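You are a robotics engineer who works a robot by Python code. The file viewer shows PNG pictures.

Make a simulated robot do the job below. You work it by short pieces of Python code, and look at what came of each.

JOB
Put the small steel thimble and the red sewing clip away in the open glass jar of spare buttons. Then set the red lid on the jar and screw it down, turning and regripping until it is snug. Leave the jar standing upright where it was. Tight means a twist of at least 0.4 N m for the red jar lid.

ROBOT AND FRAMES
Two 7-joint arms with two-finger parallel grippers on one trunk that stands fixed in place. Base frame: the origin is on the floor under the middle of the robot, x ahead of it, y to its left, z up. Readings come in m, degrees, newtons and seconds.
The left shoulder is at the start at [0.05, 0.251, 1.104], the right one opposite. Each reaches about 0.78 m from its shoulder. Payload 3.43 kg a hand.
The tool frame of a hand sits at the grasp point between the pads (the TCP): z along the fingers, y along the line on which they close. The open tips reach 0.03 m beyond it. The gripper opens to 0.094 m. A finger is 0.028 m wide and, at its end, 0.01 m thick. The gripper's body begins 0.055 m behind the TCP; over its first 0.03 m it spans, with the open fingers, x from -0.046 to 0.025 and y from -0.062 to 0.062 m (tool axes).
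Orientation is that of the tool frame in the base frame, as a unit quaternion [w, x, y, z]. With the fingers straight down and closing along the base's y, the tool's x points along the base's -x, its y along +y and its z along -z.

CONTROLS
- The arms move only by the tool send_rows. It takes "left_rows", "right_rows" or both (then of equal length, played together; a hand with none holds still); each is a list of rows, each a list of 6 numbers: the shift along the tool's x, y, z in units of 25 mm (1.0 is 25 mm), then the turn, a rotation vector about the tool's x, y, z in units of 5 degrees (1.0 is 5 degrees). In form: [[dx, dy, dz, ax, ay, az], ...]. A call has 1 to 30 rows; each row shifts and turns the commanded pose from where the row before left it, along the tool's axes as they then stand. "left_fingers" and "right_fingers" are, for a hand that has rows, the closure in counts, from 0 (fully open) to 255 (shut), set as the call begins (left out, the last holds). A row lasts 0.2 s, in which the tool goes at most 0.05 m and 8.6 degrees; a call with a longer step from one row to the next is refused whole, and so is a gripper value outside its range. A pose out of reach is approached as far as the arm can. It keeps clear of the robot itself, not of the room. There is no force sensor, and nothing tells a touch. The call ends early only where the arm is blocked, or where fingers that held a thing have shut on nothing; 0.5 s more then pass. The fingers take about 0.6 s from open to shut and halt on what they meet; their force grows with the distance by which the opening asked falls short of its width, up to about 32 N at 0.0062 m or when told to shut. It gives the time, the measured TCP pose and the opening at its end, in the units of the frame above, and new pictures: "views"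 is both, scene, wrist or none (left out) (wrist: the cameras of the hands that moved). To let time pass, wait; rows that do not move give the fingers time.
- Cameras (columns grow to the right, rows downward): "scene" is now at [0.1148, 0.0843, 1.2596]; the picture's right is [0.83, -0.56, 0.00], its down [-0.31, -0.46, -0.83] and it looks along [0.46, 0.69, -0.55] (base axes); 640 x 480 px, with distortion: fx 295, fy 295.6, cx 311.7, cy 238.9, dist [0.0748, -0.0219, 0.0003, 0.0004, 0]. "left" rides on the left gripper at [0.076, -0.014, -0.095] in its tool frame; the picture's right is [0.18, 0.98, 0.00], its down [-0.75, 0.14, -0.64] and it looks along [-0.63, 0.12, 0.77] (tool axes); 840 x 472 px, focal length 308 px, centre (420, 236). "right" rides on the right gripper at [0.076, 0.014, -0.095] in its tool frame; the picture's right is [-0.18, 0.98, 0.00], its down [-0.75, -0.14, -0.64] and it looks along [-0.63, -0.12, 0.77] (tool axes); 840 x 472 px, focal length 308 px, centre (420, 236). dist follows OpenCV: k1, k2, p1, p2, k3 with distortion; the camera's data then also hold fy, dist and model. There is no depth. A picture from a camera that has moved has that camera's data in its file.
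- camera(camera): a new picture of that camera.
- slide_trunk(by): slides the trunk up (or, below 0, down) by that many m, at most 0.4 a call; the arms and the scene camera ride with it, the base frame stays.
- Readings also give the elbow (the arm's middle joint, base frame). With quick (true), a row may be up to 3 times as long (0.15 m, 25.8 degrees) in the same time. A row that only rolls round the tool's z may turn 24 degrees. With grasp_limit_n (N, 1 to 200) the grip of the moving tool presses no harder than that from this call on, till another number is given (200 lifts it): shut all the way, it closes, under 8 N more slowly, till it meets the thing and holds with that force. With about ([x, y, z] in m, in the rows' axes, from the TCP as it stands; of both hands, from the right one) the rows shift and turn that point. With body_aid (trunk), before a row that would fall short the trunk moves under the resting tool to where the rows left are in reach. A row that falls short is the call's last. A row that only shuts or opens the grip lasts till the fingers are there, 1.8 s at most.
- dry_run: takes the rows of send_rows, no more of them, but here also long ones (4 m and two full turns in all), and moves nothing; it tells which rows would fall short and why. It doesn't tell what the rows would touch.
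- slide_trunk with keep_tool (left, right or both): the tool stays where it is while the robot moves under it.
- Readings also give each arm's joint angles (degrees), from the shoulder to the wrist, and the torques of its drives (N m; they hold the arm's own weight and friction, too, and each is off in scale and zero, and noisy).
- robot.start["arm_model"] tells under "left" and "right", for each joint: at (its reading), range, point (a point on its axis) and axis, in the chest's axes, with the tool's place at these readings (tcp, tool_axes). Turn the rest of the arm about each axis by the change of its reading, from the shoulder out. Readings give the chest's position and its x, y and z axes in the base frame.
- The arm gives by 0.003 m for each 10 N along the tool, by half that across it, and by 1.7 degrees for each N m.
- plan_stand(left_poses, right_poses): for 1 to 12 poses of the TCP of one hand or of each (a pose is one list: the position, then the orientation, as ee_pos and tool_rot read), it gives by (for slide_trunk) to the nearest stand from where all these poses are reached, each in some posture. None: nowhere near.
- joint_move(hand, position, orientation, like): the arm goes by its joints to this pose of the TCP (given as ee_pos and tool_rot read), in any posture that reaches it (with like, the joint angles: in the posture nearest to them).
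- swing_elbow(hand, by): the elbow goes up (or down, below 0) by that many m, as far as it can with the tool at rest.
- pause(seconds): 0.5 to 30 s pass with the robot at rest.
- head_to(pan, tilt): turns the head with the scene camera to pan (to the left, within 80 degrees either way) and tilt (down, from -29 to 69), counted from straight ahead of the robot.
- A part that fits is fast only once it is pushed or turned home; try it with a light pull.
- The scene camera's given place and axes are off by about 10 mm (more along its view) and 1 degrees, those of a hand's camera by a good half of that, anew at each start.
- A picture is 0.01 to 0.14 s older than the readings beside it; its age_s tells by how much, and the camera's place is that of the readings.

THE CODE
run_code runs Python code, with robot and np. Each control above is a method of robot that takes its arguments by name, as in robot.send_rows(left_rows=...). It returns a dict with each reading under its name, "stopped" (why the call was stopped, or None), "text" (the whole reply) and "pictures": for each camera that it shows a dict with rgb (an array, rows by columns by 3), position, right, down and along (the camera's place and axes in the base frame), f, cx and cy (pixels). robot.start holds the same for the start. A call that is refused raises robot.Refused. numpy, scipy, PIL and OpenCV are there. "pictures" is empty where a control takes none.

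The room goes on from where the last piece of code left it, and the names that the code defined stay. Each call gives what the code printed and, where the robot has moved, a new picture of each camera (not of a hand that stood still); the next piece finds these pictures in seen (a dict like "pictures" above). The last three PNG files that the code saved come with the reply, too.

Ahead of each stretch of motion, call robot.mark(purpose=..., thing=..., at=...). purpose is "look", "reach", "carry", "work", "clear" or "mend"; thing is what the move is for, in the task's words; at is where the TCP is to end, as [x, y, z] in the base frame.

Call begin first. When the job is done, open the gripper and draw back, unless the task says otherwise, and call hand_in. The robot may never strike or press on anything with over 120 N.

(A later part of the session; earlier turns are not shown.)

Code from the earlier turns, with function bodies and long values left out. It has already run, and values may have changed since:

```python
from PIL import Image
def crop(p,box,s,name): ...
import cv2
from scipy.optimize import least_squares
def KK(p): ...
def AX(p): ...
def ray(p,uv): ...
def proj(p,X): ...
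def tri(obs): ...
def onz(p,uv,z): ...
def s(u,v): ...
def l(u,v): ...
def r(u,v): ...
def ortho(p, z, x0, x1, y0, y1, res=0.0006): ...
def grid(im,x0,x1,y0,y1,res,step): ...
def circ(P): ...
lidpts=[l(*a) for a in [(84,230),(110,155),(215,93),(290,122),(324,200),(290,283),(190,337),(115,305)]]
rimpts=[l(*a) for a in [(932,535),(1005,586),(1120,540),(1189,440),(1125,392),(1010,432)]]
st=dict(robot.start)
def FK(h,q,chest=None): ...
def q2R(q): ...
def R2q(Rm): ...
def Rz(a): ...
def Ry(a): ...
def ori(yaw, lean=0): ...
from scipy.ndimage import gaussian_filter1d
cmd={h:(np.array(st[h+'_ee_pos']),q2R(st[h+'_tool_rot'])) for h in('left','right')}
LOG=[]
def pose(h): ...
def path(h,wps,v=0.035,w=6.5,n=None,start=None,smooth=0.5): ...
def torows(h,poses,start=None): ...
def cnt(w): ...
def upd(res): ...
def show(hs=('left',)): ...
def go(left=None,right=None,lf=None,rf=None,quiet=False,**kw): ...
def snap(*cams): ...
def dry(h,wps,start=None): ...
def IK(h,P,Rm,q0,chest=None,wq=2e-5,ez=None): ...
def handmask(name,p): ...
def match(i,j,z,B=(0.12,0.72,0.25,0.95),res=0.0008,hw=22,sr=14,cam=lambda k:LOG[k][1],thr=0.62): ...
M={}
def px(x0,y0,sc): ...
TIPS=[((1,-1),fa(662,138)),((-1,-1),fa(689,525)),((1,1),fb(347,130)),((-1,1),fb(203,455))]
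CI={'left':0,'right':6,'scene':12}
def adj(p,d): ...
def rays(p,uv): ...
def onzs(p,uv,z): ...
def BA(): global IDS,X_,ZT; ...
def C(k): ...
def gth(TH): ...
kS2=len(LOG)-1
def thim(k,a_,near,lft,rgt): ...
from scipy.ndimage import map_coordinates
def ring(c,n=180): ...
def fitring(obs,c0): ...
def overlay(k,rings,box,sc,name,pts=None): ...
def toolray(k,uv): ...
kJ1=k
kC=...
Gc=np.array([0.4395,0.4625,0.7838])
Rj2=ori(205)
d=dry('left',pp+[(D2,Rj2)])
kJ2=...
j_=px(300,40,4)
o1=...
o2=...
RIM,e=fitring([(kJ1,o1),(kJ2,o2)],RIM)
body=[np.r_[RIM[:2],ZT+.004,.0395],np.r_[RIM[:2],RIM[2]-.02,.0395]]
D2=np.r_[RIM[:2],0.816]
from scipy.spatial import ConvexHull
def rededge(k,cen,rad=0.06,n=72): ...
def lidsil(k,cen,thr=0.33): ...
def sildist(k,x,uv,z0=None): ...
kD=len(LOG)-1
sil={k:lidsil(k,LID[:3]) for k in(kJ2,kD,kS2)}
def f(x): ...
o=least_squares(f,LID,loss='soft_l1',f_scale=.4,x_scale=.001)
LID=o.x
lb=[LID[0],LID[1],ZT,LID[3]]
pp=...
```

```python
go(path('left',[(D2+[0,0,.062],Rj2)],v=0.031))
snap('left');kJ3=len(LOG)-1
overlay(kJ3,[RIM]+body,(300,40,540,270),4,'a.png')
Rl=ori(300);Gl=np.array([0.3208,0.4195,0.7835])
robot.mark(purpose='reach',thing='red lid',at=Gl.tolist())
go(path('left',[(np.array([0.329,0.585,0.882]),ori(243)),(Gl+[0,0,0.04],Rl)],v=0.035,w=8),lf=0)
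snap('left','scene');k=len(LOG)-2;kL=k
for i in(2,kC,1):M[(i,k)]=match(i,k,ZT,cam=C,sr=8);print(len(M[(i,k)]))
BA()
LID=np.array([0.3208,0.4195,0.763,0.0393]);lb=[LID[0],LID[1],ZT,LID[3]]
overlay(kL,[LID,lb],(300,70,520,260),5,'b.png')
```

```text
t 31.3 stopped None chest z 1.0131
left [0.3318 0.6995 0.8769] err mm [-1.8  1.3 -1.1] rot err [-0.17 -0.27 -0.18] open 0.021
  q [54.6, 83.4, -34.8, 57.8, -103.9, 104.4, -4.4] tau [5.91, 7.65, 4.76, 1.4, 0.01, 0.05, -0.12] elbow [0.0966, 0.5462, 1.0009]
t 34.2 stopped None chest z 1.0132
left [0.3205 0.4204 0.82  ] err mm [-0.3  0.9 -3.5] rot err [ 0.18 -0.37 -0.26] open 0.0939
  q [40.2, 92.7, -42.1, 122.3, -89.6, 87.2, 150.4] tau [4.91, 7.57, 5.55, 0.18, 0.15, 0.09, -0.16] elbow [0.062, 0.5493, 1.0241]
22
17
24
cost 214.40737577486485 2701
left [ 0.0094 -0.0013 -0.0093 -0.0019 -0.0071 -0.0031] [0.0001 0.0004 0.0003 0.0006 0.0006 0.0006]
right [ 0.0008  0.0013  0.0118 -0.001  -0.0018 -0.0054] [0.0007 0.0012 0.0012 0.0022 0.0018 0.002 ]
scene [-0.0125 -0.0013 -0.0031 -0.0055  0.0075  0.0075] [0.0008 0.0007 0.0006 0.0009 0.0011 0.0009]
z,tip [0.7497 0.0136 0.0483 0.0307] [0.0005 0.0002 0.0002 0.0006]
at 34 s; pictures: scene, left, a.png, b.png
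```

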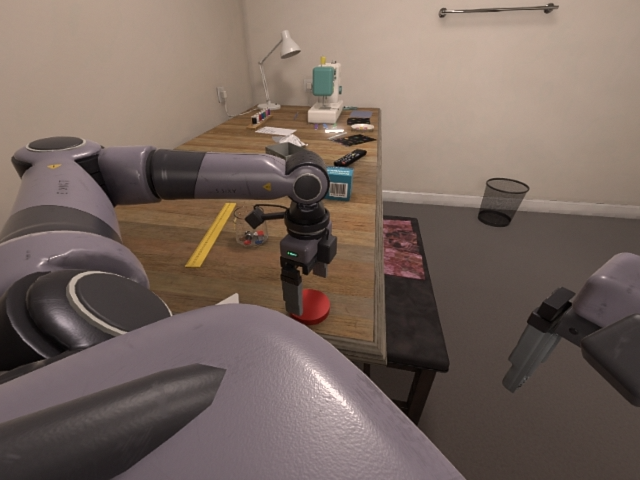

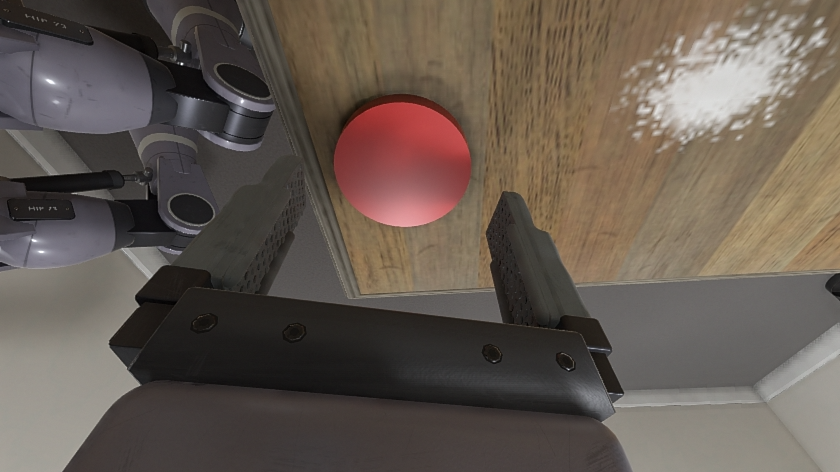

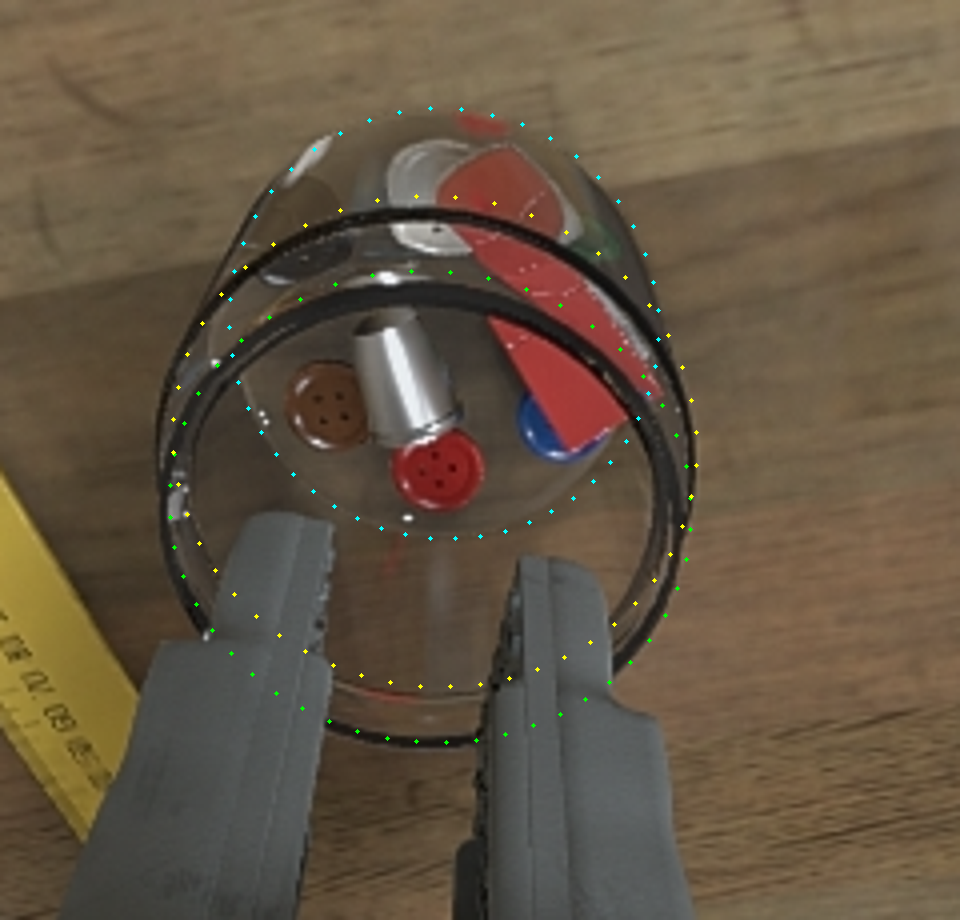

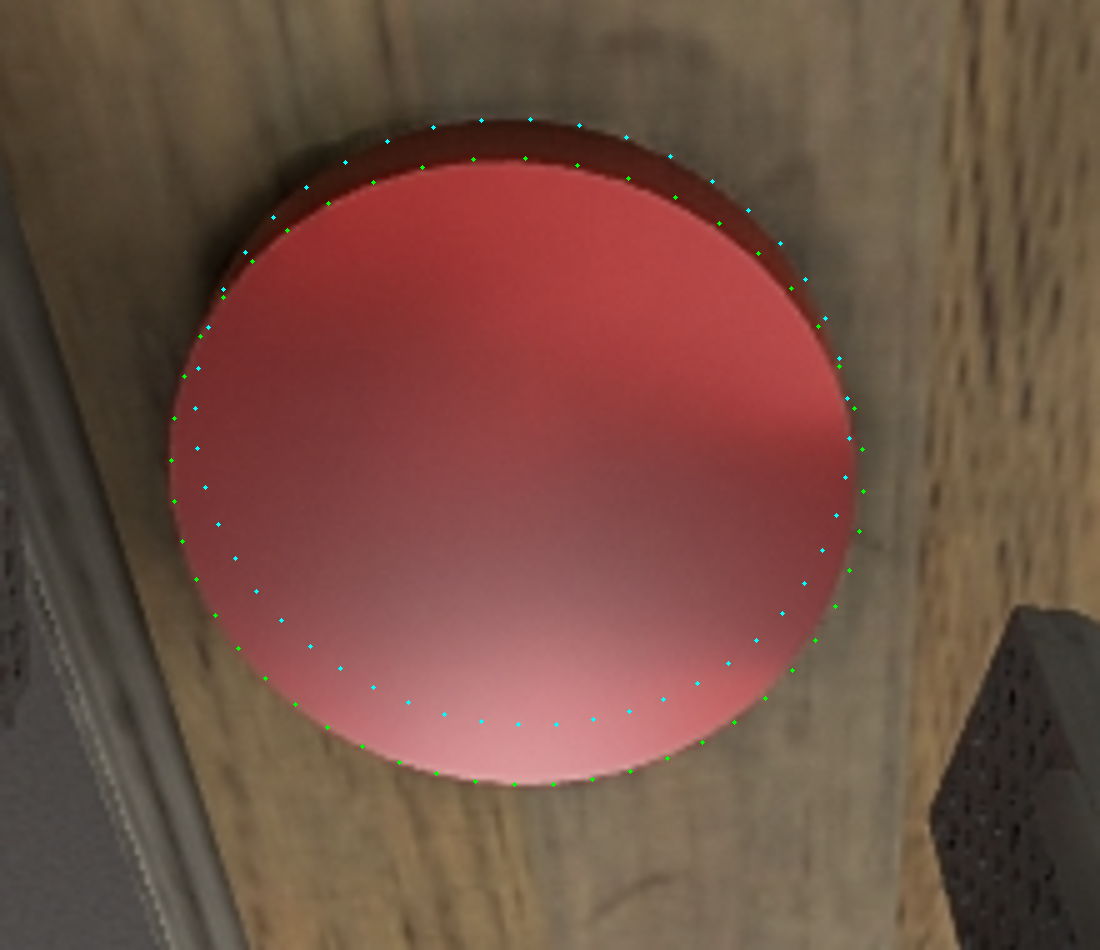

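```python
cmd['left']=pose('left')
Gl=np.array([0.3206,0.4193,0.7826])
go(path('left',[(Gl,Rl)],v=0.014))
if abs(pose('left')[0][2]-Gl[2])<0.0013 and np.linalg.norm(pose('left')[0][:2]-Gl[:2])<0.002:
    go([cmd['left']],lf=255,grasp_limit_n=200)
snap('left');kG=len(LOG)-1
overlay(kG,[LID,lb],(280,90,540,330),4,'b.png')
```

```text
t 35.5 stopped None chest z 1.0132
left [0.322  0.4177 0.7846] err mm [ 1.4 -1.6  2. ] rot err [-0.16 -0.04  0.25] open 0.0939
  q [36.7, 91.0, -45.3, 121.5, -93.7, 82.1, 151.4] tau [4.87, 7.9, 5.43, 0.7, 0.16, -0.02, -0.09] elbow [0.0635, 0.5463, 1.0134]
at 35 s; pictures: scene, left, b.png
```

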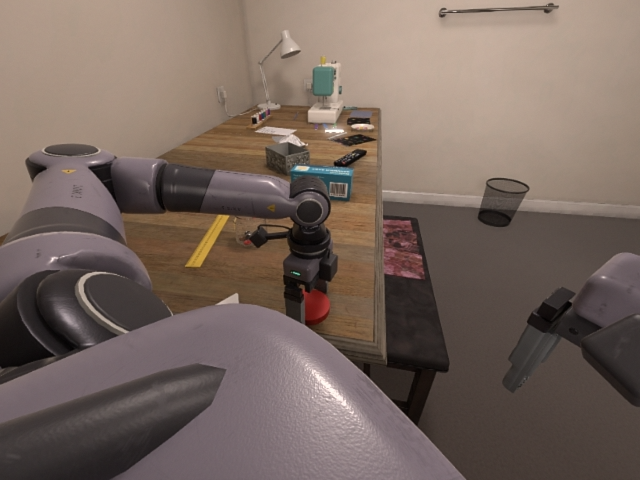

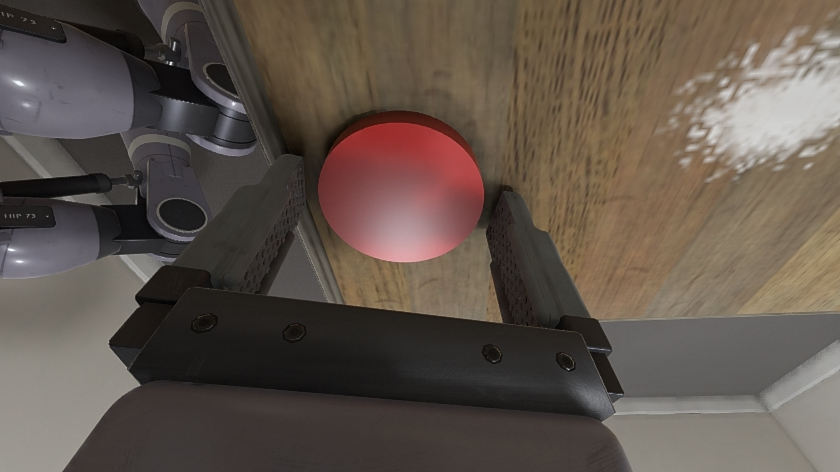

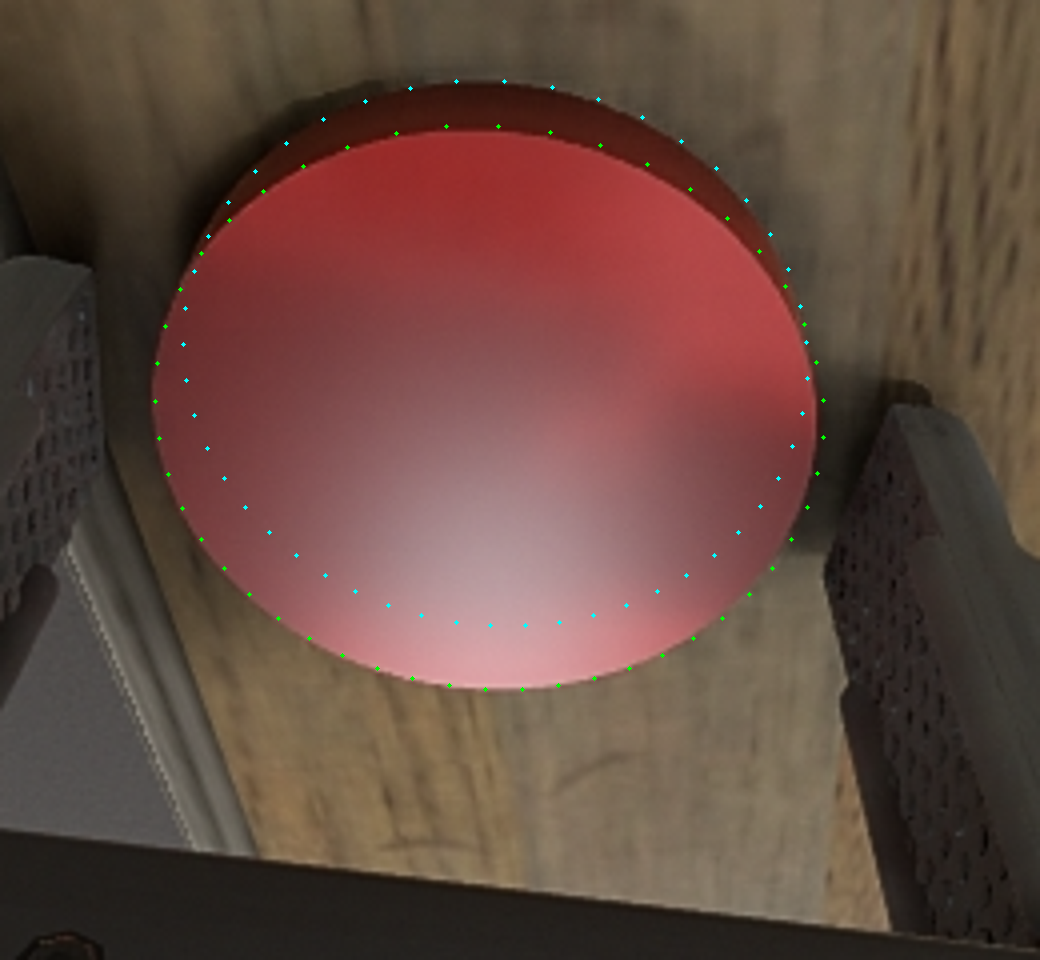

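```python
cmd['left']=pose('left')
go([(Gl,Rl)])
go([cmd['left']],lf=255,grasp_limit_n=200)
snap('left');kG2=len(LOG)-1
def lidtop(k,x0):
    # edge fit of the lid's outline (top far half + bottom near half) by radial gradient search
    c=C(k);rgb=np.asarray(c['rgb']).astype(float);g=np.log(rgb+10)
    x=np.array(x0,float)
    a=np.linspace(0,2*np.pi,90,endpoint=False);rr=np.linspace(-.003,.003,61);P=[]
    for t in a:
        X=np.c_[x[0]+(x[3]+rr)*np.cos(t),x[1]+(x[3]+rr)*np.sin(t),np.full(61,x[2])];uv=proj(c,X)
        val=np.stack([map_coordinates(rgb[...,i],uv[:,::-1].T,order=1) for i in range(3)],1)
        dv=np.linalg.norm(gaussian_filter1d(val,2,axis=0,order=1),axis=1);P.append(X[dv.argmax()])
    P=np.array(P)
    o=least_squares(lambda y:np.linalg.norm(P[:,:2]-y[:2],axis=1)-y[2],[x[0],x[1],x[3]],loss='cauchy',f_scale=.0002,x_scale=.001)
    return o.x
for k in(kL,kG,kG2):
    y=lidtop(k,LID);t=np.array(LOG[k][2]['left_ee_pos']);Rm=q2R(LOG[k][2]['left_tool_rot']);print(y,Rm.T@(np.r_[y[:2],LID[2]]-t))
OFF=Rm.T@(np.r_[y[:2],LID[2]]-t);NL=Rm.T@[0,0,1];print(NL)
overlay(kG2,[LID,lb],(280,90,540,330),4,'b.png')
```

```text
t 36.2 stopped None chest z 1.0132
left [0.3192 0.4196 0.7817] err mm [-1.4  0.3 -0.9] rot err [ 0.02  0.26 -0.  ] open 0.0939
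  q [36.4, 91.4, -45.7, 121.5, -93.8, 81.7, 150.7] tau [4.6, 7.63, 5.17, 0.65, 0.16, -0.05, -0.06] elbow [0.0649, 0.5472, 1.0164]
t 37.5 stopped None chest z 1.0132
left [0.3192 0.4198 0.7814] err mm [-1.4  0.5 -1.2] rot err [ 0.02  0.26 -0.  ] open 0.0763
  q [36.3, 91.4, -45.7, 121.5, -93.8, 81.6, 150.7] tau [5.16, 7.45, 5.47, 0.52, 0.1, 0.06, -0.08] elbow [0.0649, 0.5472, 1.0164]
[0.3204 0.4191 0.039 ] [-0.0011 -0.0012  0.057 ]
[0.3205 0.4189 0.0391] [ 0.0019 -0.0007  0.0216]
[0.3186 0.4182 0.0393] [-0.0012 -0.0013  0.0184]
[ 0.0025 -0.0037 -1.    ]
at 38 s; pictures: scene, left, b.png
```

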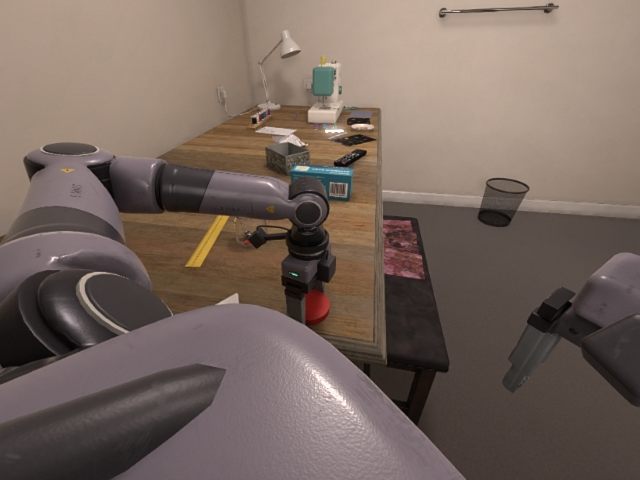

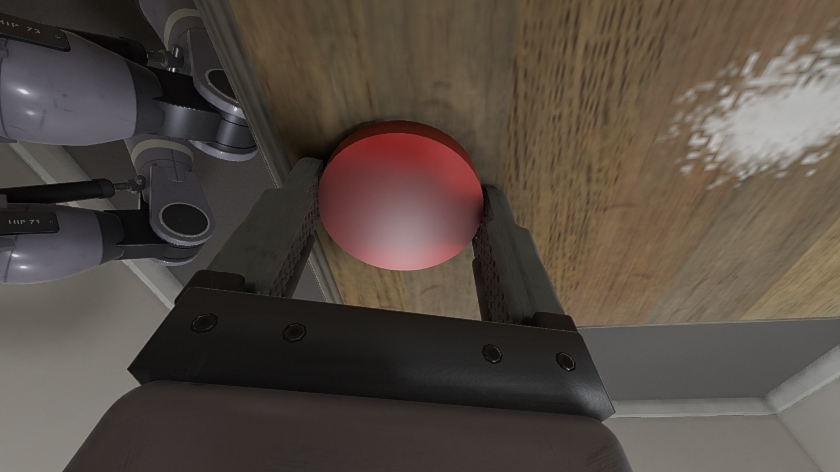

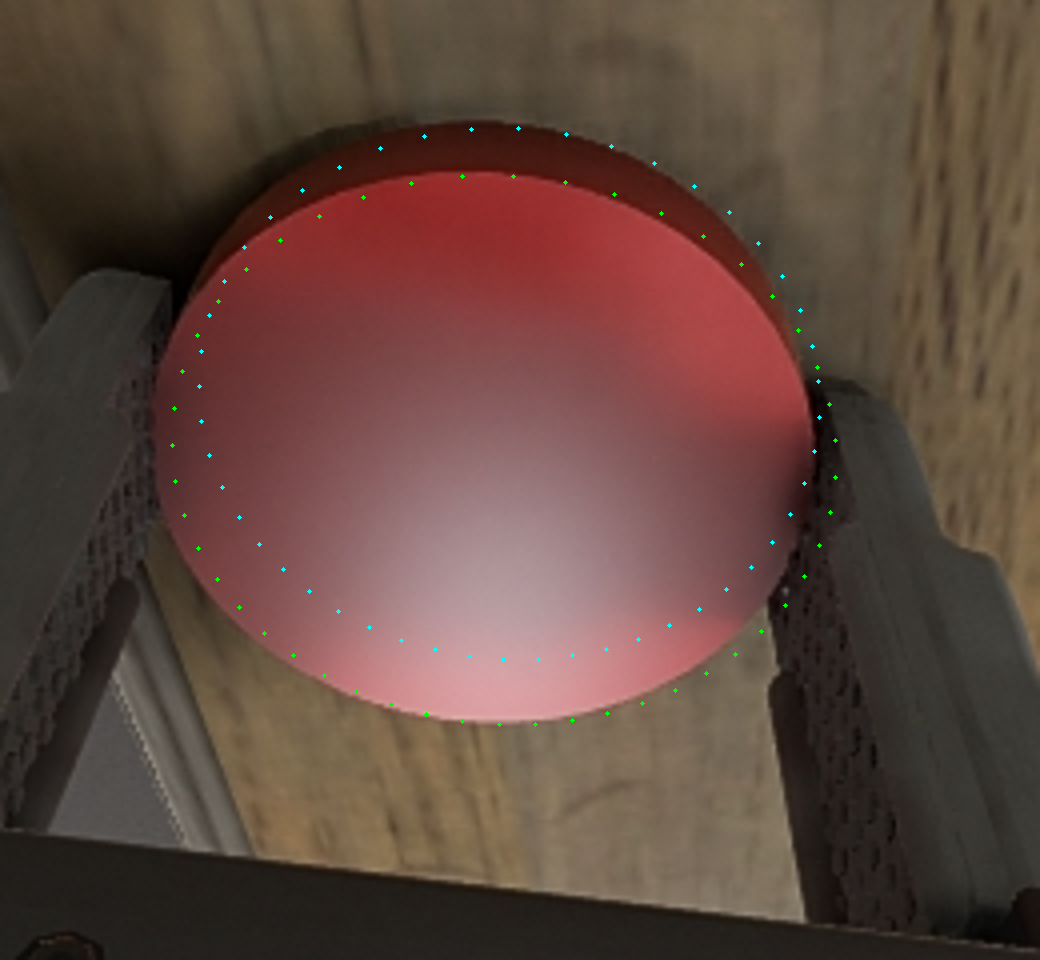

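```python
H0=366;JC=np.array([0.3334,0.6984])
pp=path('left',[(Gl+[0.001,0.015,.06],ori(304)),(np.array([0.329,0.58,0.885]),ori(340)),(np.r_[JC-[0,0.015],0.882],ori(H0-3)),(np.r_[JC,0.868],ori(H0))],v=0.034)
d=dry('left',pp+[(np.r_[JC,0.85],ori(H0-a)) for a in(0,100,200,300,320)]);print(len(pp),d)
if d.startswith('every'):
    robot.mark(purpose='carry',thing='red lid',at=[*JC.tolist(),0.85])
    go(pp)
    snap('left','scene');k=len(LOG)-2;kP=k
    for i in(2,kJ1,kJ2):M[(i,k)]=match(i,k,ZT,cam=C,sr=8);print(len(M[(i,k)]))
    BA()
    t,Rm=pose('left');lc=t+Rm@OFF;print('lid centre',lc,lidtop(k,np.r_[lc,.0392]))
    overlay(k,[RIM]+body+[np.r_[lc,.0392]],(280,50,540,290),4,'a.png')
    overlay(k+1,[RIM]+body+[np.r_[lc,.0392]],(215,180,295,260),12,'b.png')
```

```text
13 every row is in reach
t 40.6 stopped None chest z 1.0129
left [0.3329 0.7006 0.8678] err mm [-0.5  2.2 -0.2] rot err [0.11 0.12 0.07] open 0.0763
  q [50.5, 82.6, -31.3, 57.4, -104.9, 103.6, 156.5] tau [5.47, 9.47, 4.27, 1.91, 0.16, -0.05, -0.05] elbow [0.0987, 0.5423, 0.9954]
96
53
68
cost 244.70821751133042 3141
left [ 0.0095 -0.0015 -0.0092 -0.002  -0.0074 -0.0029] [0.0001 0.0004 0.0003 0.0005 0.0006 0.0006]
right [ 0.0009  0.0012  0.0118 -0.001  -0.0021 -0.0052] [0.0007 0.0012 0.0012 0.0022 0.0018 0.002 ]
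scene [-0.0127 -0.0012 -0.0027 -0.0055  0.0079  0.0078] [0.0007 0.0007 0.0006 0.0009 0.0011 0.0008]
z,tip [0.7496 0.0136 0.0484 0.031 ] [0.0005 0.0002 0.0002 0.0006]
lid centre [0.3341 0.6995 0.8494] [0.3349 0.7005 0.039 ]
at 41 s; pictures: scene, left, a.png, b.png
```

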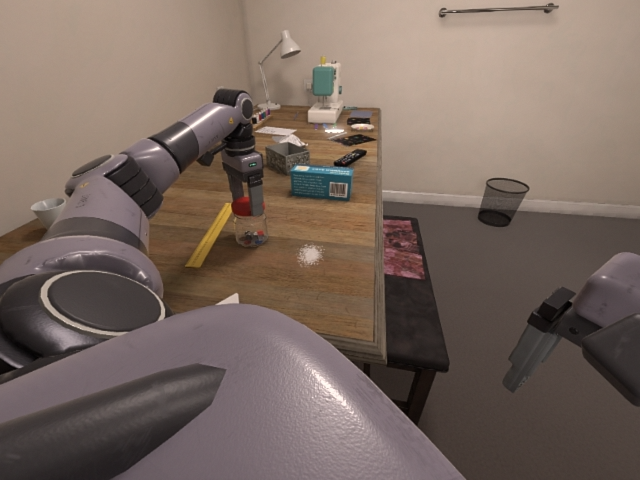

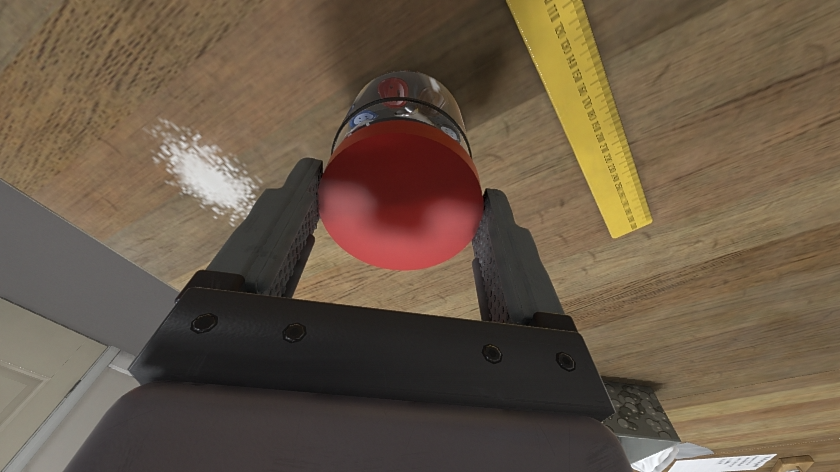

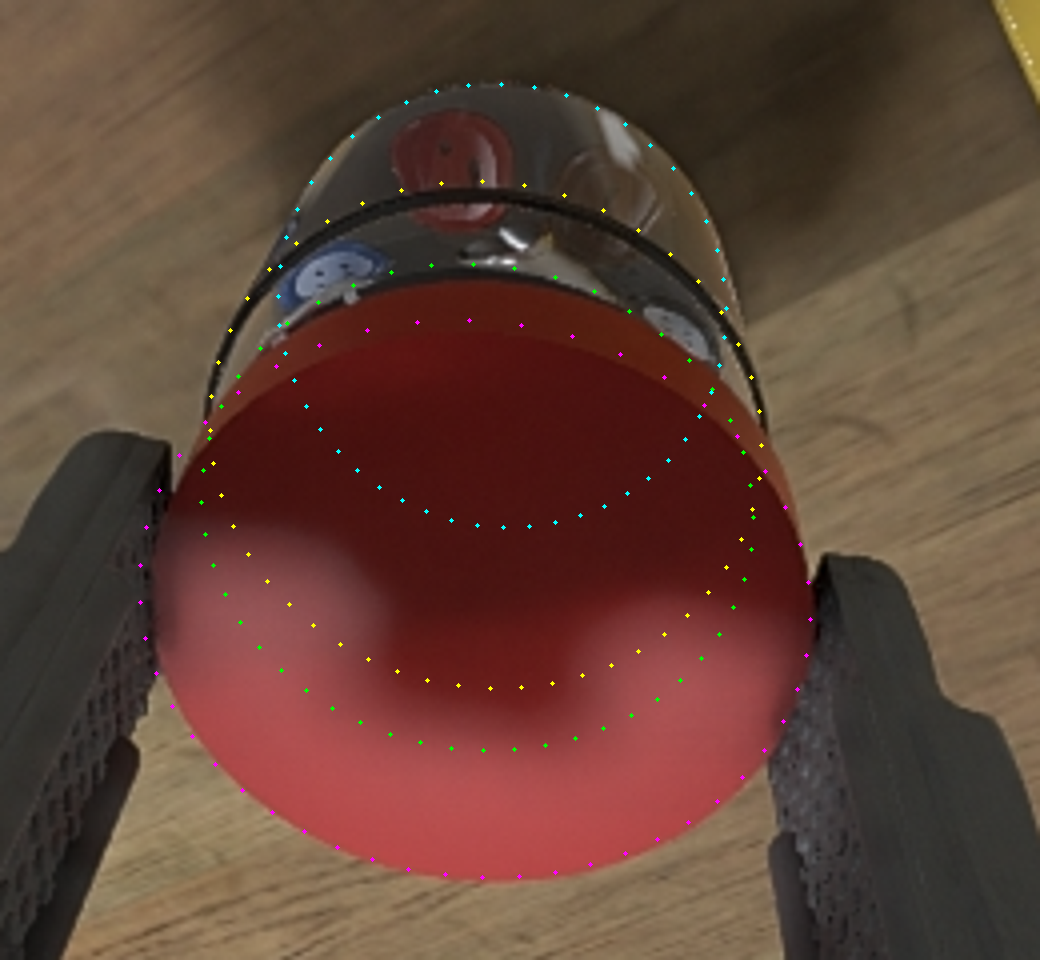

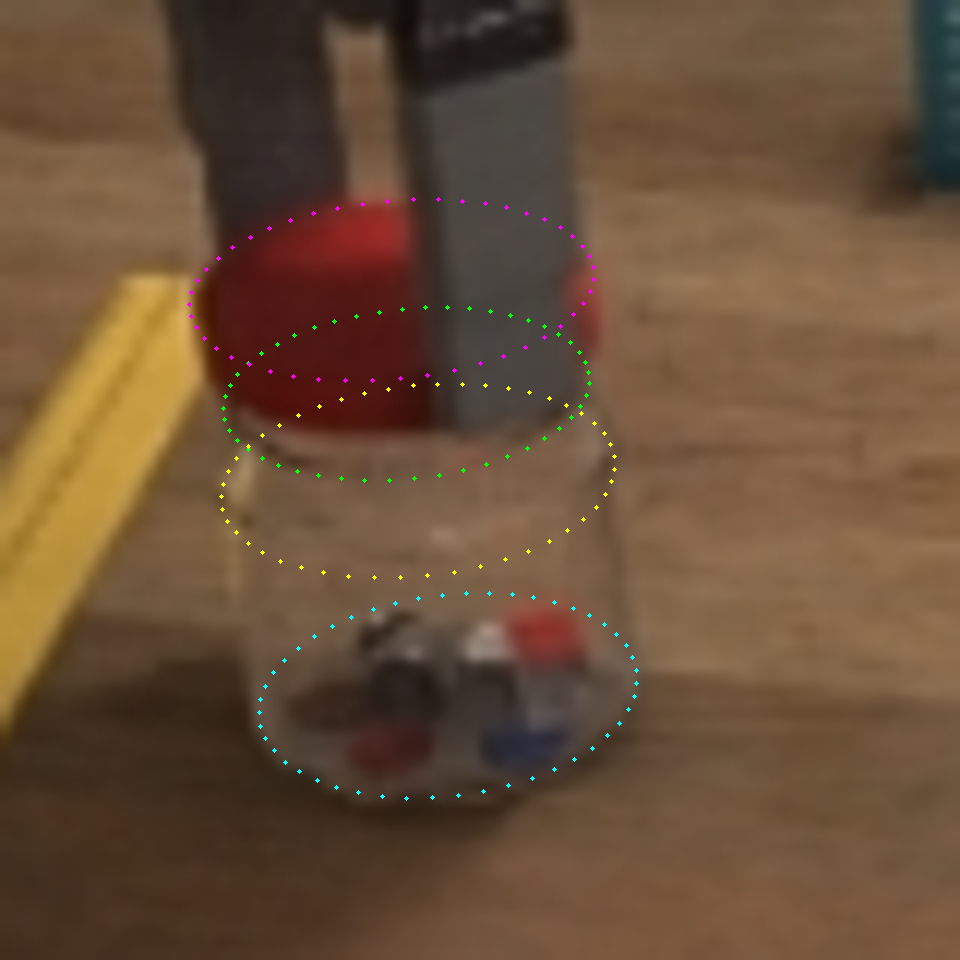

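```python
def BA(sp=.001,sr=.002):
    global X_,ZT,IDS
    IDS=sorted({k for ij in M if M[ij] for k in ij})
    def f(x):
        cs={k:adj(LOG[k][1],x[CI[LOG[k][0]]:CI[LOG[k][0]]+6]+x[22+6*n:28+6*n]) for n,k in enumerate(IDS)}
        e=[]
        for (i,j),m in M.items():
            if not m:continue
            a=onzs(cs[i],[t[1] for t in m],x[18]);b=onzs(cs[j],[t[3] for t in m],x[18])
            d=((a-b)[:,:2]/0.0003).ravel();d=np.sign(d)*np.sqrt(np.log1p(d*d))
            e.append(d*min(1,np.sqrt(30/len(m))))
        p=adj(LOG[3][1],x[:6]);t=np.array(LOG[3][2]['left_ee_pos']);Rm=q2R(LOG[3][2]['left_tool_rot'])
        for (sx,sy),uv in TIPS:e.append((proj(p,t+Rm@[sx*x[19],sy*x[20],x[21]])[0]-uv)/0.7)
        e.append([(x[19]-.0135)/.001,(x[20]-.0475)/.001,(x[21]-.03)/.001])
        sg=np.r_[[.005]*3,[.006]*3];e.append(x[:18]/np.r_[sg,sg,sg*2]);e.append(x[22:]/np.tile(np.r_[[sp]*3,[sr]*3],len(IDS)))
        return np.concatenate(e)
    x0=np.r_[X_[:22],np.zeros(6*len(IDS))]
    o=least_squares(f,x0,x_scale=.001);X_=o.x;ZT=X_[18]
    print('cost',o.cost,len(o.fun),'left',X_[:6],'z,tip',X_[18:22])
def vistool(k,c=None):
    c=c or C(k);c0=adj(LOG[3][1],X_[:6]);t0=np.array(LOG[3][2]['left_ee_pos']);R0_=q2R(LOG[3][2]['left_tool_rot'])
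    Q=AX(c).T@AX(c0);return c['position']+Q@(t0-c0['position']),Q@R0_
for ij in[(kJ2,kJ3),(kJ1,kJ3),(kL,kG),(kL,kG2),(kJ2,kD)]:M[ij]=match(*ij,ZT,cam=C,sr=8)
BA()
for k in IDS:
    if LOG[k][0]=='left':t,Rm=vistool(k);print(k,LOG[k][2]['left_ee_pos'],t,Rm[:,2])
RIM,e=fitring([(kJ1,o1),(kJ2,o2)],RIM);print(RIM,e)
o3=[px(710,0,6)(*a) for a in[(429,720),(470,625),(600,500),(770,375),(520,810),(700,833)]]
print(fitring([(kJ1,o1),(kJ2,o2),(2,rimpts),(3,o3)],RIM))
body=[np.r_[RIM[:2],ZT+.004,.0395],np.r_[RIM[:2],RIM[2]-.02,.0395]]
for k in(kG2,kP):
    t,Rm=vistool(k);lc=t+Rm@OFF;y=lidtop(k,np.r_[lc,.0392]);print('lid',y,lc[2],Rm.T@(np.r_[y[:2],lc[2]]-t))
overlay(kP,[RIM]+body+[np.r_[y[:2],lc[2],.0392]],(280,50,540,290),4,'a.png')
overlay(kJ3,[RIM]+body,(300,40,540,270),4,'b.png')
```

```text
cost 347.47570873987763 4085 left [ 0.0092 -0.0009 -0.0096 -0.0017 -0.0074 -0.0021] z,tip [0.7505 0.0136 0.0485 0.0303]
2 [0.2808, 0.3369, 1.0745] [0.281  0.3381 1.0743] [ 0.0001  0.0018 -1.    ]
3 [0.4963, 0.6068, 0.8918] [0.497  0.6069 0.8919] [ 0.4105  0.3309 -0.8497]
5 [0.546, 0.66, 0.8066] [0.5469 0.6597 0.8065] [ 0.4461  0.3776 -0.8114]
9 [0.604, 0.6508, 0.8028] [0.6049 0.6502 0.8034] [ 0.5946  0.4294 -0.6798]
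12 [0.332, 0.6963, 0.8875] [0.3322 0.697  0.887 ] [-0.0018 -0.0012 -1.    ]
15 [0.4427, 0.4649, 0.8386] [0.4407 0.464  0.8381] [ 0.0038 -0.0013 -1.    ]
19 [0.333, 0.6953, 0.8889] [0.332  0.6966 0.8874] [ 0.0069 -0.0066 -1.    ]
21 [0.333, 0.6985, 0.8166] [0.332  0.6981 0.8155] [ 0.0064 -0.0066 -1.    ]
22 [0.3318, 0.6995, 0.8769] [0.3315 0.6985 0.8783] [ 0.0078 -0.0064 -0.9999]
23 [0.3205, 0.4204, 0.82] [0.32   0.4197 0.8204] [ 0.0111  0.0047 -0.9999]
25 [0.322, 0.4177, 0.7846] [0.3215 0.4167 0.7841] [ 0.0051 -0.0034 -1.    ]
26 [0.3192, 0.4198, 0.7814] [0.3191 0.4188 0.7816] [-0.0005  0.0014 -1.    ]
27 [0.3329, 0.7006, 0.8678] [0.3344 0.7001 0.8677] [-0.0018  0.0029 -1.    ]
[0.3334 0.698  0.8272 0.0361] 0.0003524282088367627
(array([0.333 , 0.6979, 0.8283, 0.0358]), np.float64(0.0006840384374794744))
lid [0.3198 0.4182 0.0394] 0.7631649906075768 [-0.0009  0.0002  0.0184]
lid [0.3353 0.7005 0.0393] 0.8492641525078061 [-0.001   0.0003  0.0184]
at 41 s; pictures: a.png, b.png
```

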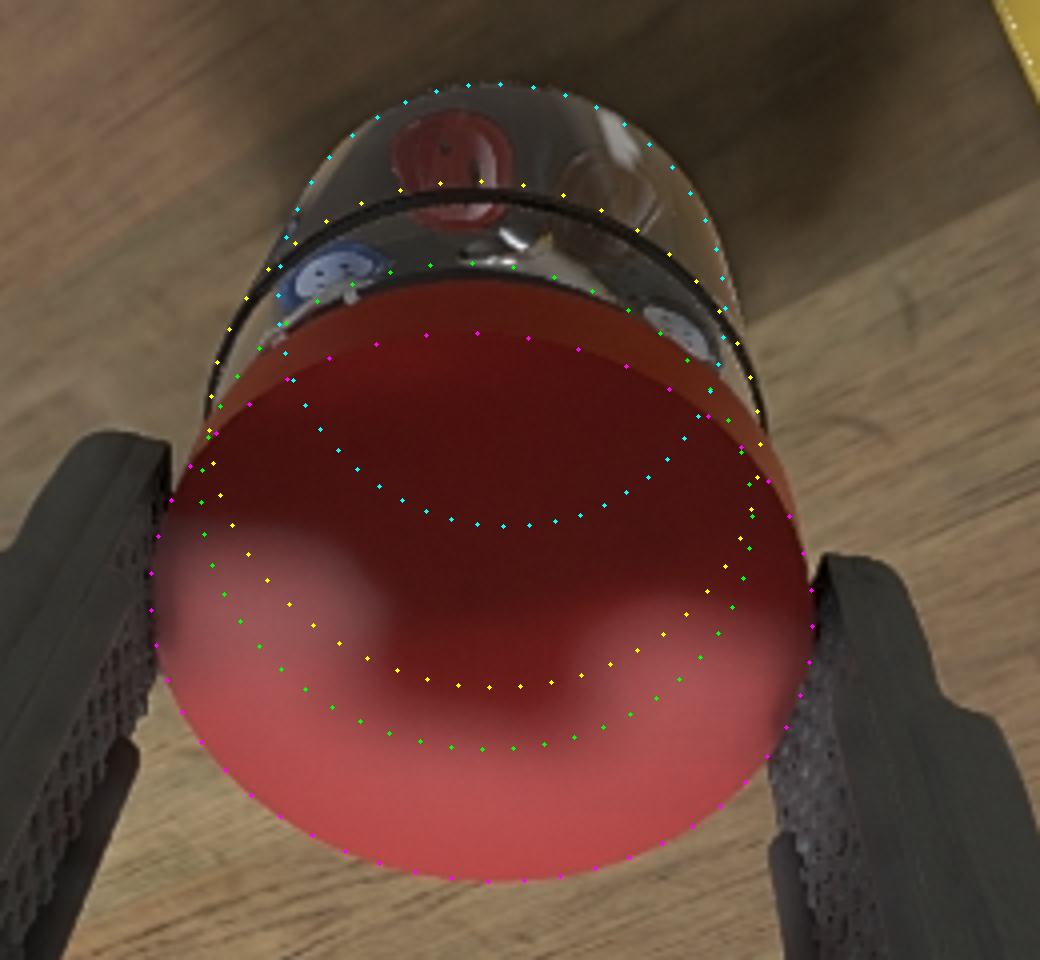

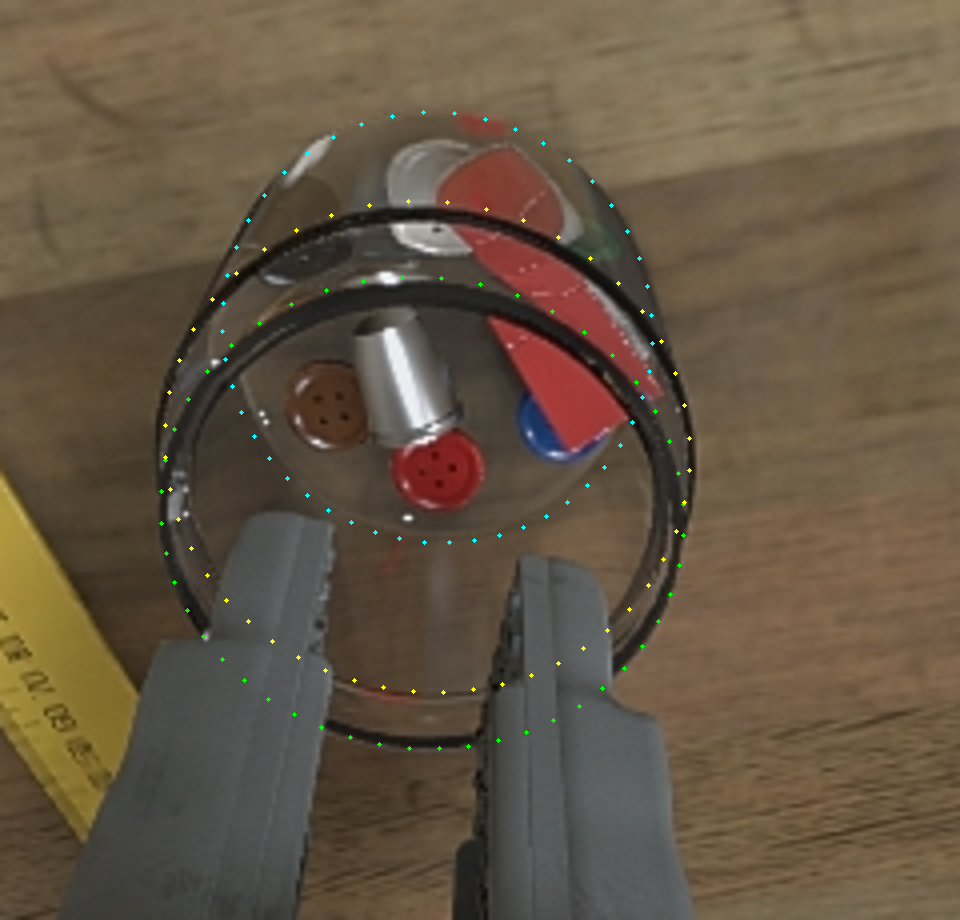

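```python
OFF=np.array([-0.001,0.0002,0.0184]);JC=np.array([0.3334,0.6981])
EX={}
def C(k):
    k=k%len(LOG);n=LOG[k][0];d=X_[CI[n]:CI[n]+6].copy()
    if k in IDS:d+=X_[22+6*IDS.index(k):28+6*IDS.index(k)]
    elif k in EX:d+=EX[k]
    return adj(LOG[k][1],d)
def loc(k,refs=None):
    refs=refs or (2,kJ1,kJ2,kP)
    ms=[m for i in refs for m in match(i,k,ZT,cam=C,sr=8,B=(0.05,0.65,0.4,1.0))]
    Xw=np.array([m[4] for m in ms]);uv=[m[3] for m in ms]
    def f(d):
        e=((onzs(adj(LOG[k][1],X_[:6]+d),uv,ZT)-Xw)[:,:2]/.0003).ravel()
        return np.r_[np.sign(e)*np.sqrt(np.log1p(e*e))*.7,d/np.r_[[.001]*3,[.002]*3]]
    EX[k]=least_squares(f,np.zeros(6),x_scale=.001).x
    t,Rm=vistool(k);lc=t+Rm@OFF;y=lidtop(k,np.r_[lc,.0393])
    print('vis n',len(ms),'tcp',t,'heading %.2f'%np.degrees(np.arctan2(-Rm[1,0],-Rm[0,0])),'z',Rm[:,2],'lid',y,'top %.4f'%lc[2],'in tool',Rm.T@(np.r_[y[:2],lc[2]]-t))
    return t,Rm,y
p0=cmd['left'][0]
go([(p0+[-.0019,-.0024,-.003],ori(H0)),(p0+[-.0019,-.0024,-.0065],ori(H0))])
snap('left');k=len(LOG)-1;t,Rm,y=loc(k)
overlay(k,[RIM]+body,(280,50,540,290),4,'a.png')
```

```text
t 41.3 stopped None chest z 1.0129
left [0.3322 0.6962 0.8617] err mm [0.7 0.2 0.2] rot err [ 0.11  0.12 -0.04] open 0.0763
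  q [47.6, 84.1, -31.8, 59.2, -101.8, 101.5, 157.7] tau [6.28, 9.04, 4.82, 1.09, 0.02, 0.04, -0.13] elbow [0.0909, 0.5476, 0.9984]
vis n 419 tcp [0.3322 0.6976 0.8613] heading 5.98 z [-0.0021  0.0037 -1.    ] lid [0.333  0.6981 0.0393] top 0.8429 in tool [-0.0009  0.0003  0.0184]
at 41 s; pictures: scene, left, a.png
```

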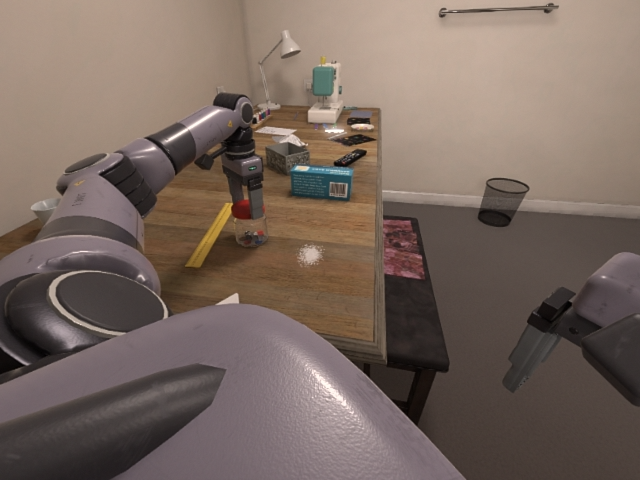

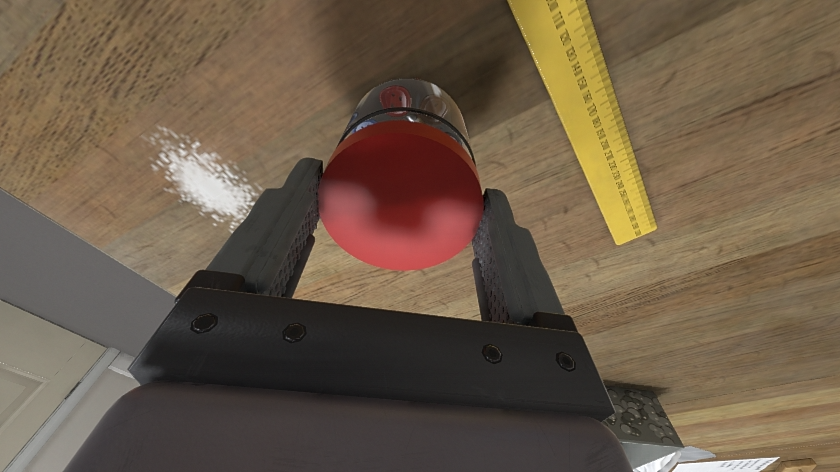

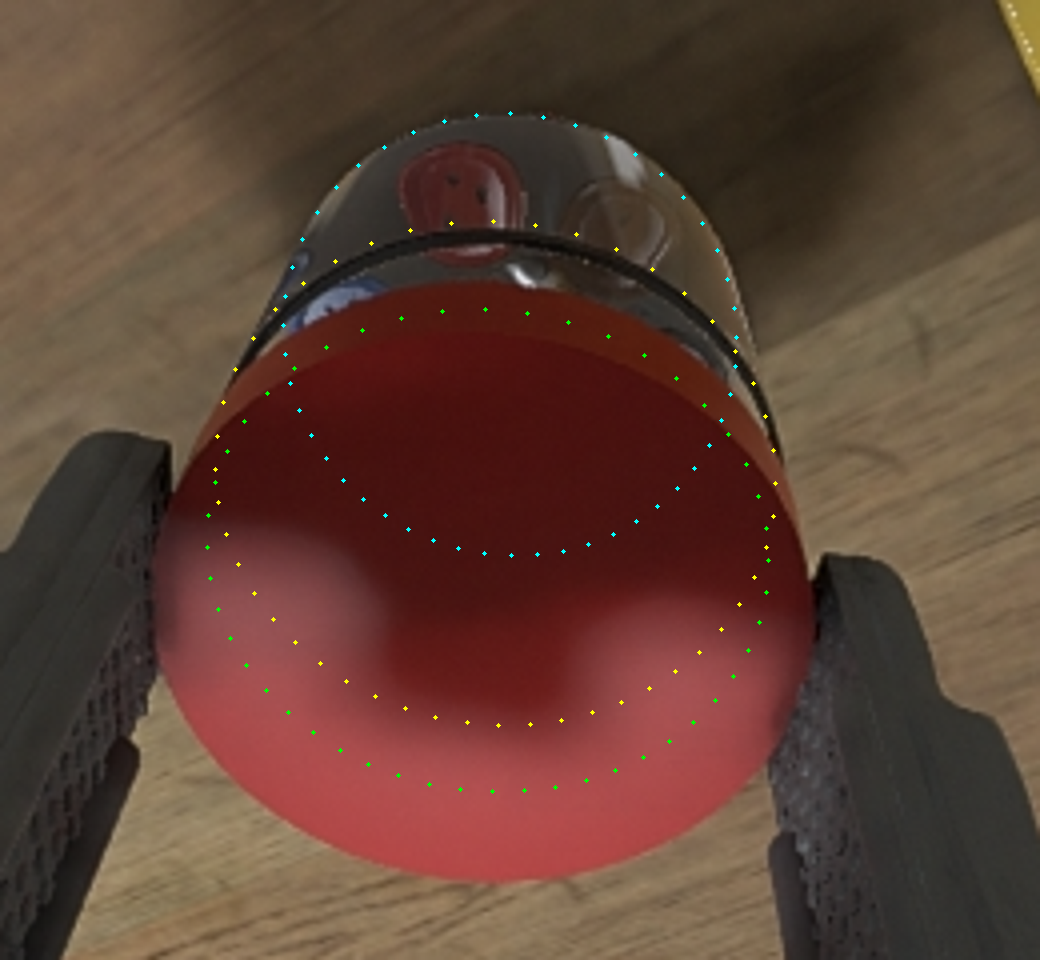

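```python
tau0=np.array([5.8,9.2,4.7,1.2,0.1,0.0,-0.09])
def wrench():
    p,Rm,pts,axs=FK('left',st['left_joint angles'])
    J=np.array([np.cross(a,p-q) for a,q in zip(axs,pts)])
    d=np.array(st['left_joint torques'])-tau0;w=1/np.array([.5,.8,.4,.5,.07,.07,.05])
    F=np.linalg.lstsq(J*w[:,None],d*w,rcond=None)[0];print('F on world',np.round(F,1),'tau7',round(d[6],2));return F,d[6]
p0=cmd['left'][0].copy()
go(path('left',[(np.r_[p0[:2]+[.0002,0],0.851],ori(H0))],v=0.004));wrench()
snap('left');k=len(LOG)-1;t,Rm,y=loc(k)
overlay(k,[RIM]+body,(280,50,540,290),4,'a.png')
```

```text
t 42.3 stopped None chest z 1.013
left [0.3323 0.696  0.854 ] err mm [ 0.6 -0.   3. ] rot err [0.11 0.01 0.07] open 0.0763
  q [46.0, 84.4, -32.3, 59.2, -100.7, 99.8, 157.8] tau [3.76, 8.92, 3.52, 0.73, 0.22, 0.13, -0.14] elbow [0.0913, 0.5463, 0.9952]
F on world [-0.5 -0.8 -4.8] tau7 -0.05
vis n 394 tcp [0.3324 0.6979 0.8533] heading 5.99 z [-0.0009  0.0041 -1.    ] lid [0.3332 0.6984 0.0393] top 0.8349 in tool [-0.0009  0.0003  0.0184]
at 42 s; pictures: scene, left, a.png
```

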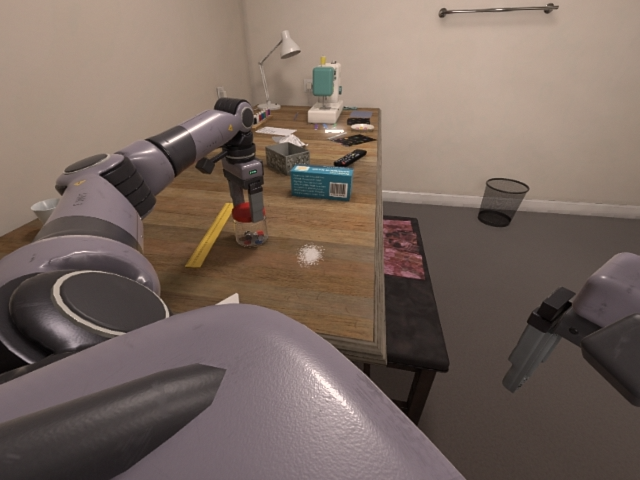

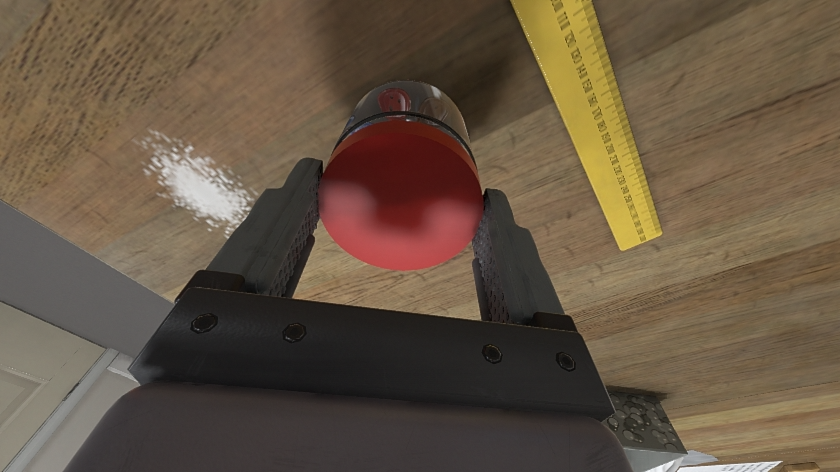

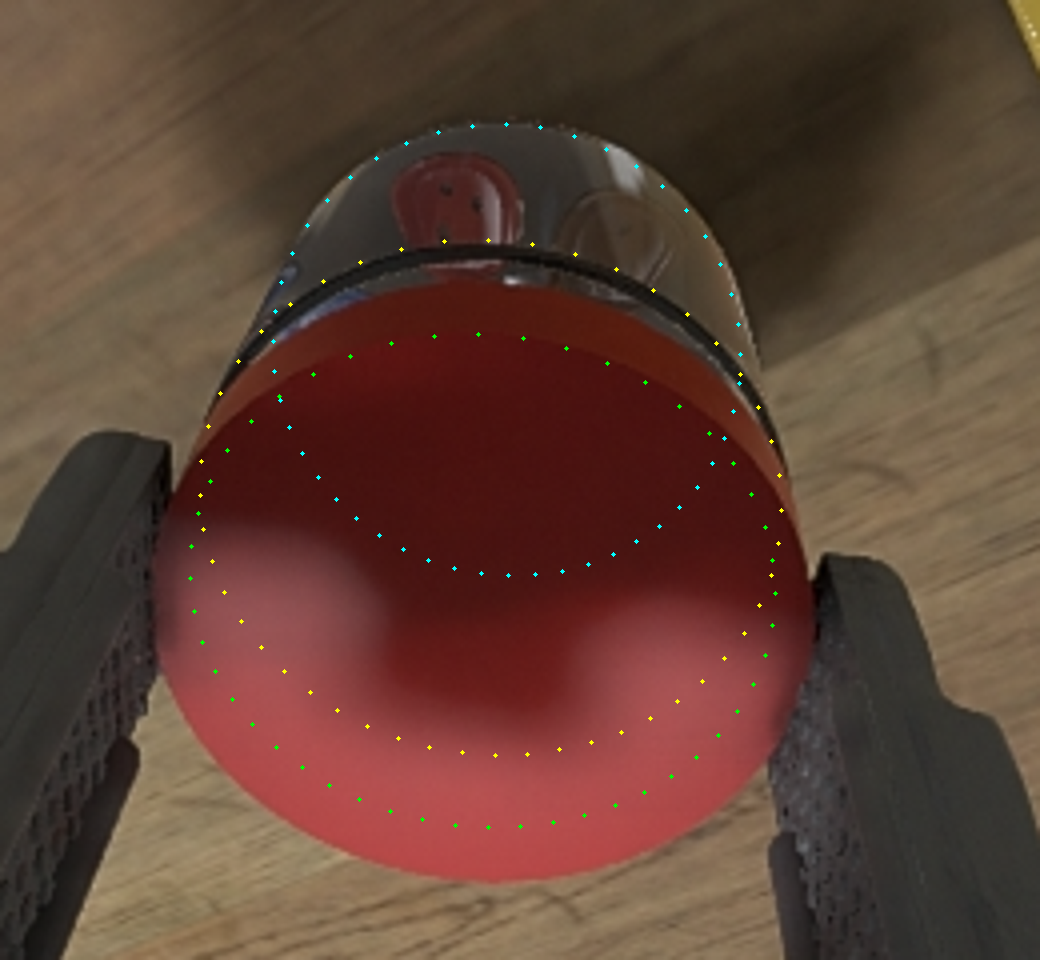

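```python
snap('scene');kS3=len(LOG)-1
CC=cmd['left'][0][:2]+(cmd['left'][1]@OFF)[:2];HD=H0;ZC=cmd['left'][0][2]
def screw(dang,dz,step=8.3,dc=(0,0),pre=0):
    global HD,ZC,CC
    n=max(1,int(np.ceil(abs(dang)/step)));out=[]
    for i in range(1,n+1):
        Rm=ori(HD-dang*i/n);out.append((np.r_[CC+np.array(dc)*i/n-(Rm@OFF)[:2],ZC-dz*i/n-pre*min(1,i/min(2,n))],Rm))
    HD-=dang;ZC-=dz+pre;CC=CC+np.array(dc);return out
def check():
    wrench();snap('left','scene');k=len(LOG)-2;o=loc(k);print('cmd z %.4f heading %.1f turned %.1f'%(ZC,(HD+180)%360-180,H0-HD))
    overlay(k,body,(280,50,540,290),3,'a.png')
    ims=[np.array(Image.fromarray(LOG[i][1]['rgb'][190:255,222:282].astype('uint8')).resize((600,650),Image.BICUBIC)) for i in(kS3,k+1)];Image.fromarray(np.hstack(ims)).save('b.png');return o
robot.mark(purpose='work',thing='red lid',at=[0.333,0.698,0.849])
go(screw(116,0.0013,pre=0.0015));check()
```

```text
t 45.5 stopped None chest z 1.0128
left [0.3328 0.6986 0.8514] err mm [-0.   1.3  3.2] rot err [ 0.32 -0.06  0.21] open 0.0763
  q [46.6, 84.4, -33.4, 59.0, -100.5, 99.4, 42.0] tau [4.1, 6.63, 2.91, 0.61, -0.05, 0.13, -0.18] elbow [0.0933, 0.5456, 0.9986]
F on world [-0.9  0.3 -6.8] tau7 -0.09
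vis n 218 tcp [0.3313 0.6975 0.8522] heading -109.63 z [ 0.0029  0.0028 -1.    ] lid [0.3313 0.6967 0.0393] top 0.8338 in tool [-0.0009  0.0002  0.0184]
cmd z 0.8482 heading -110.0 turned 116.0
at 45 s; pictures: scene, left, a.png, b.png
```

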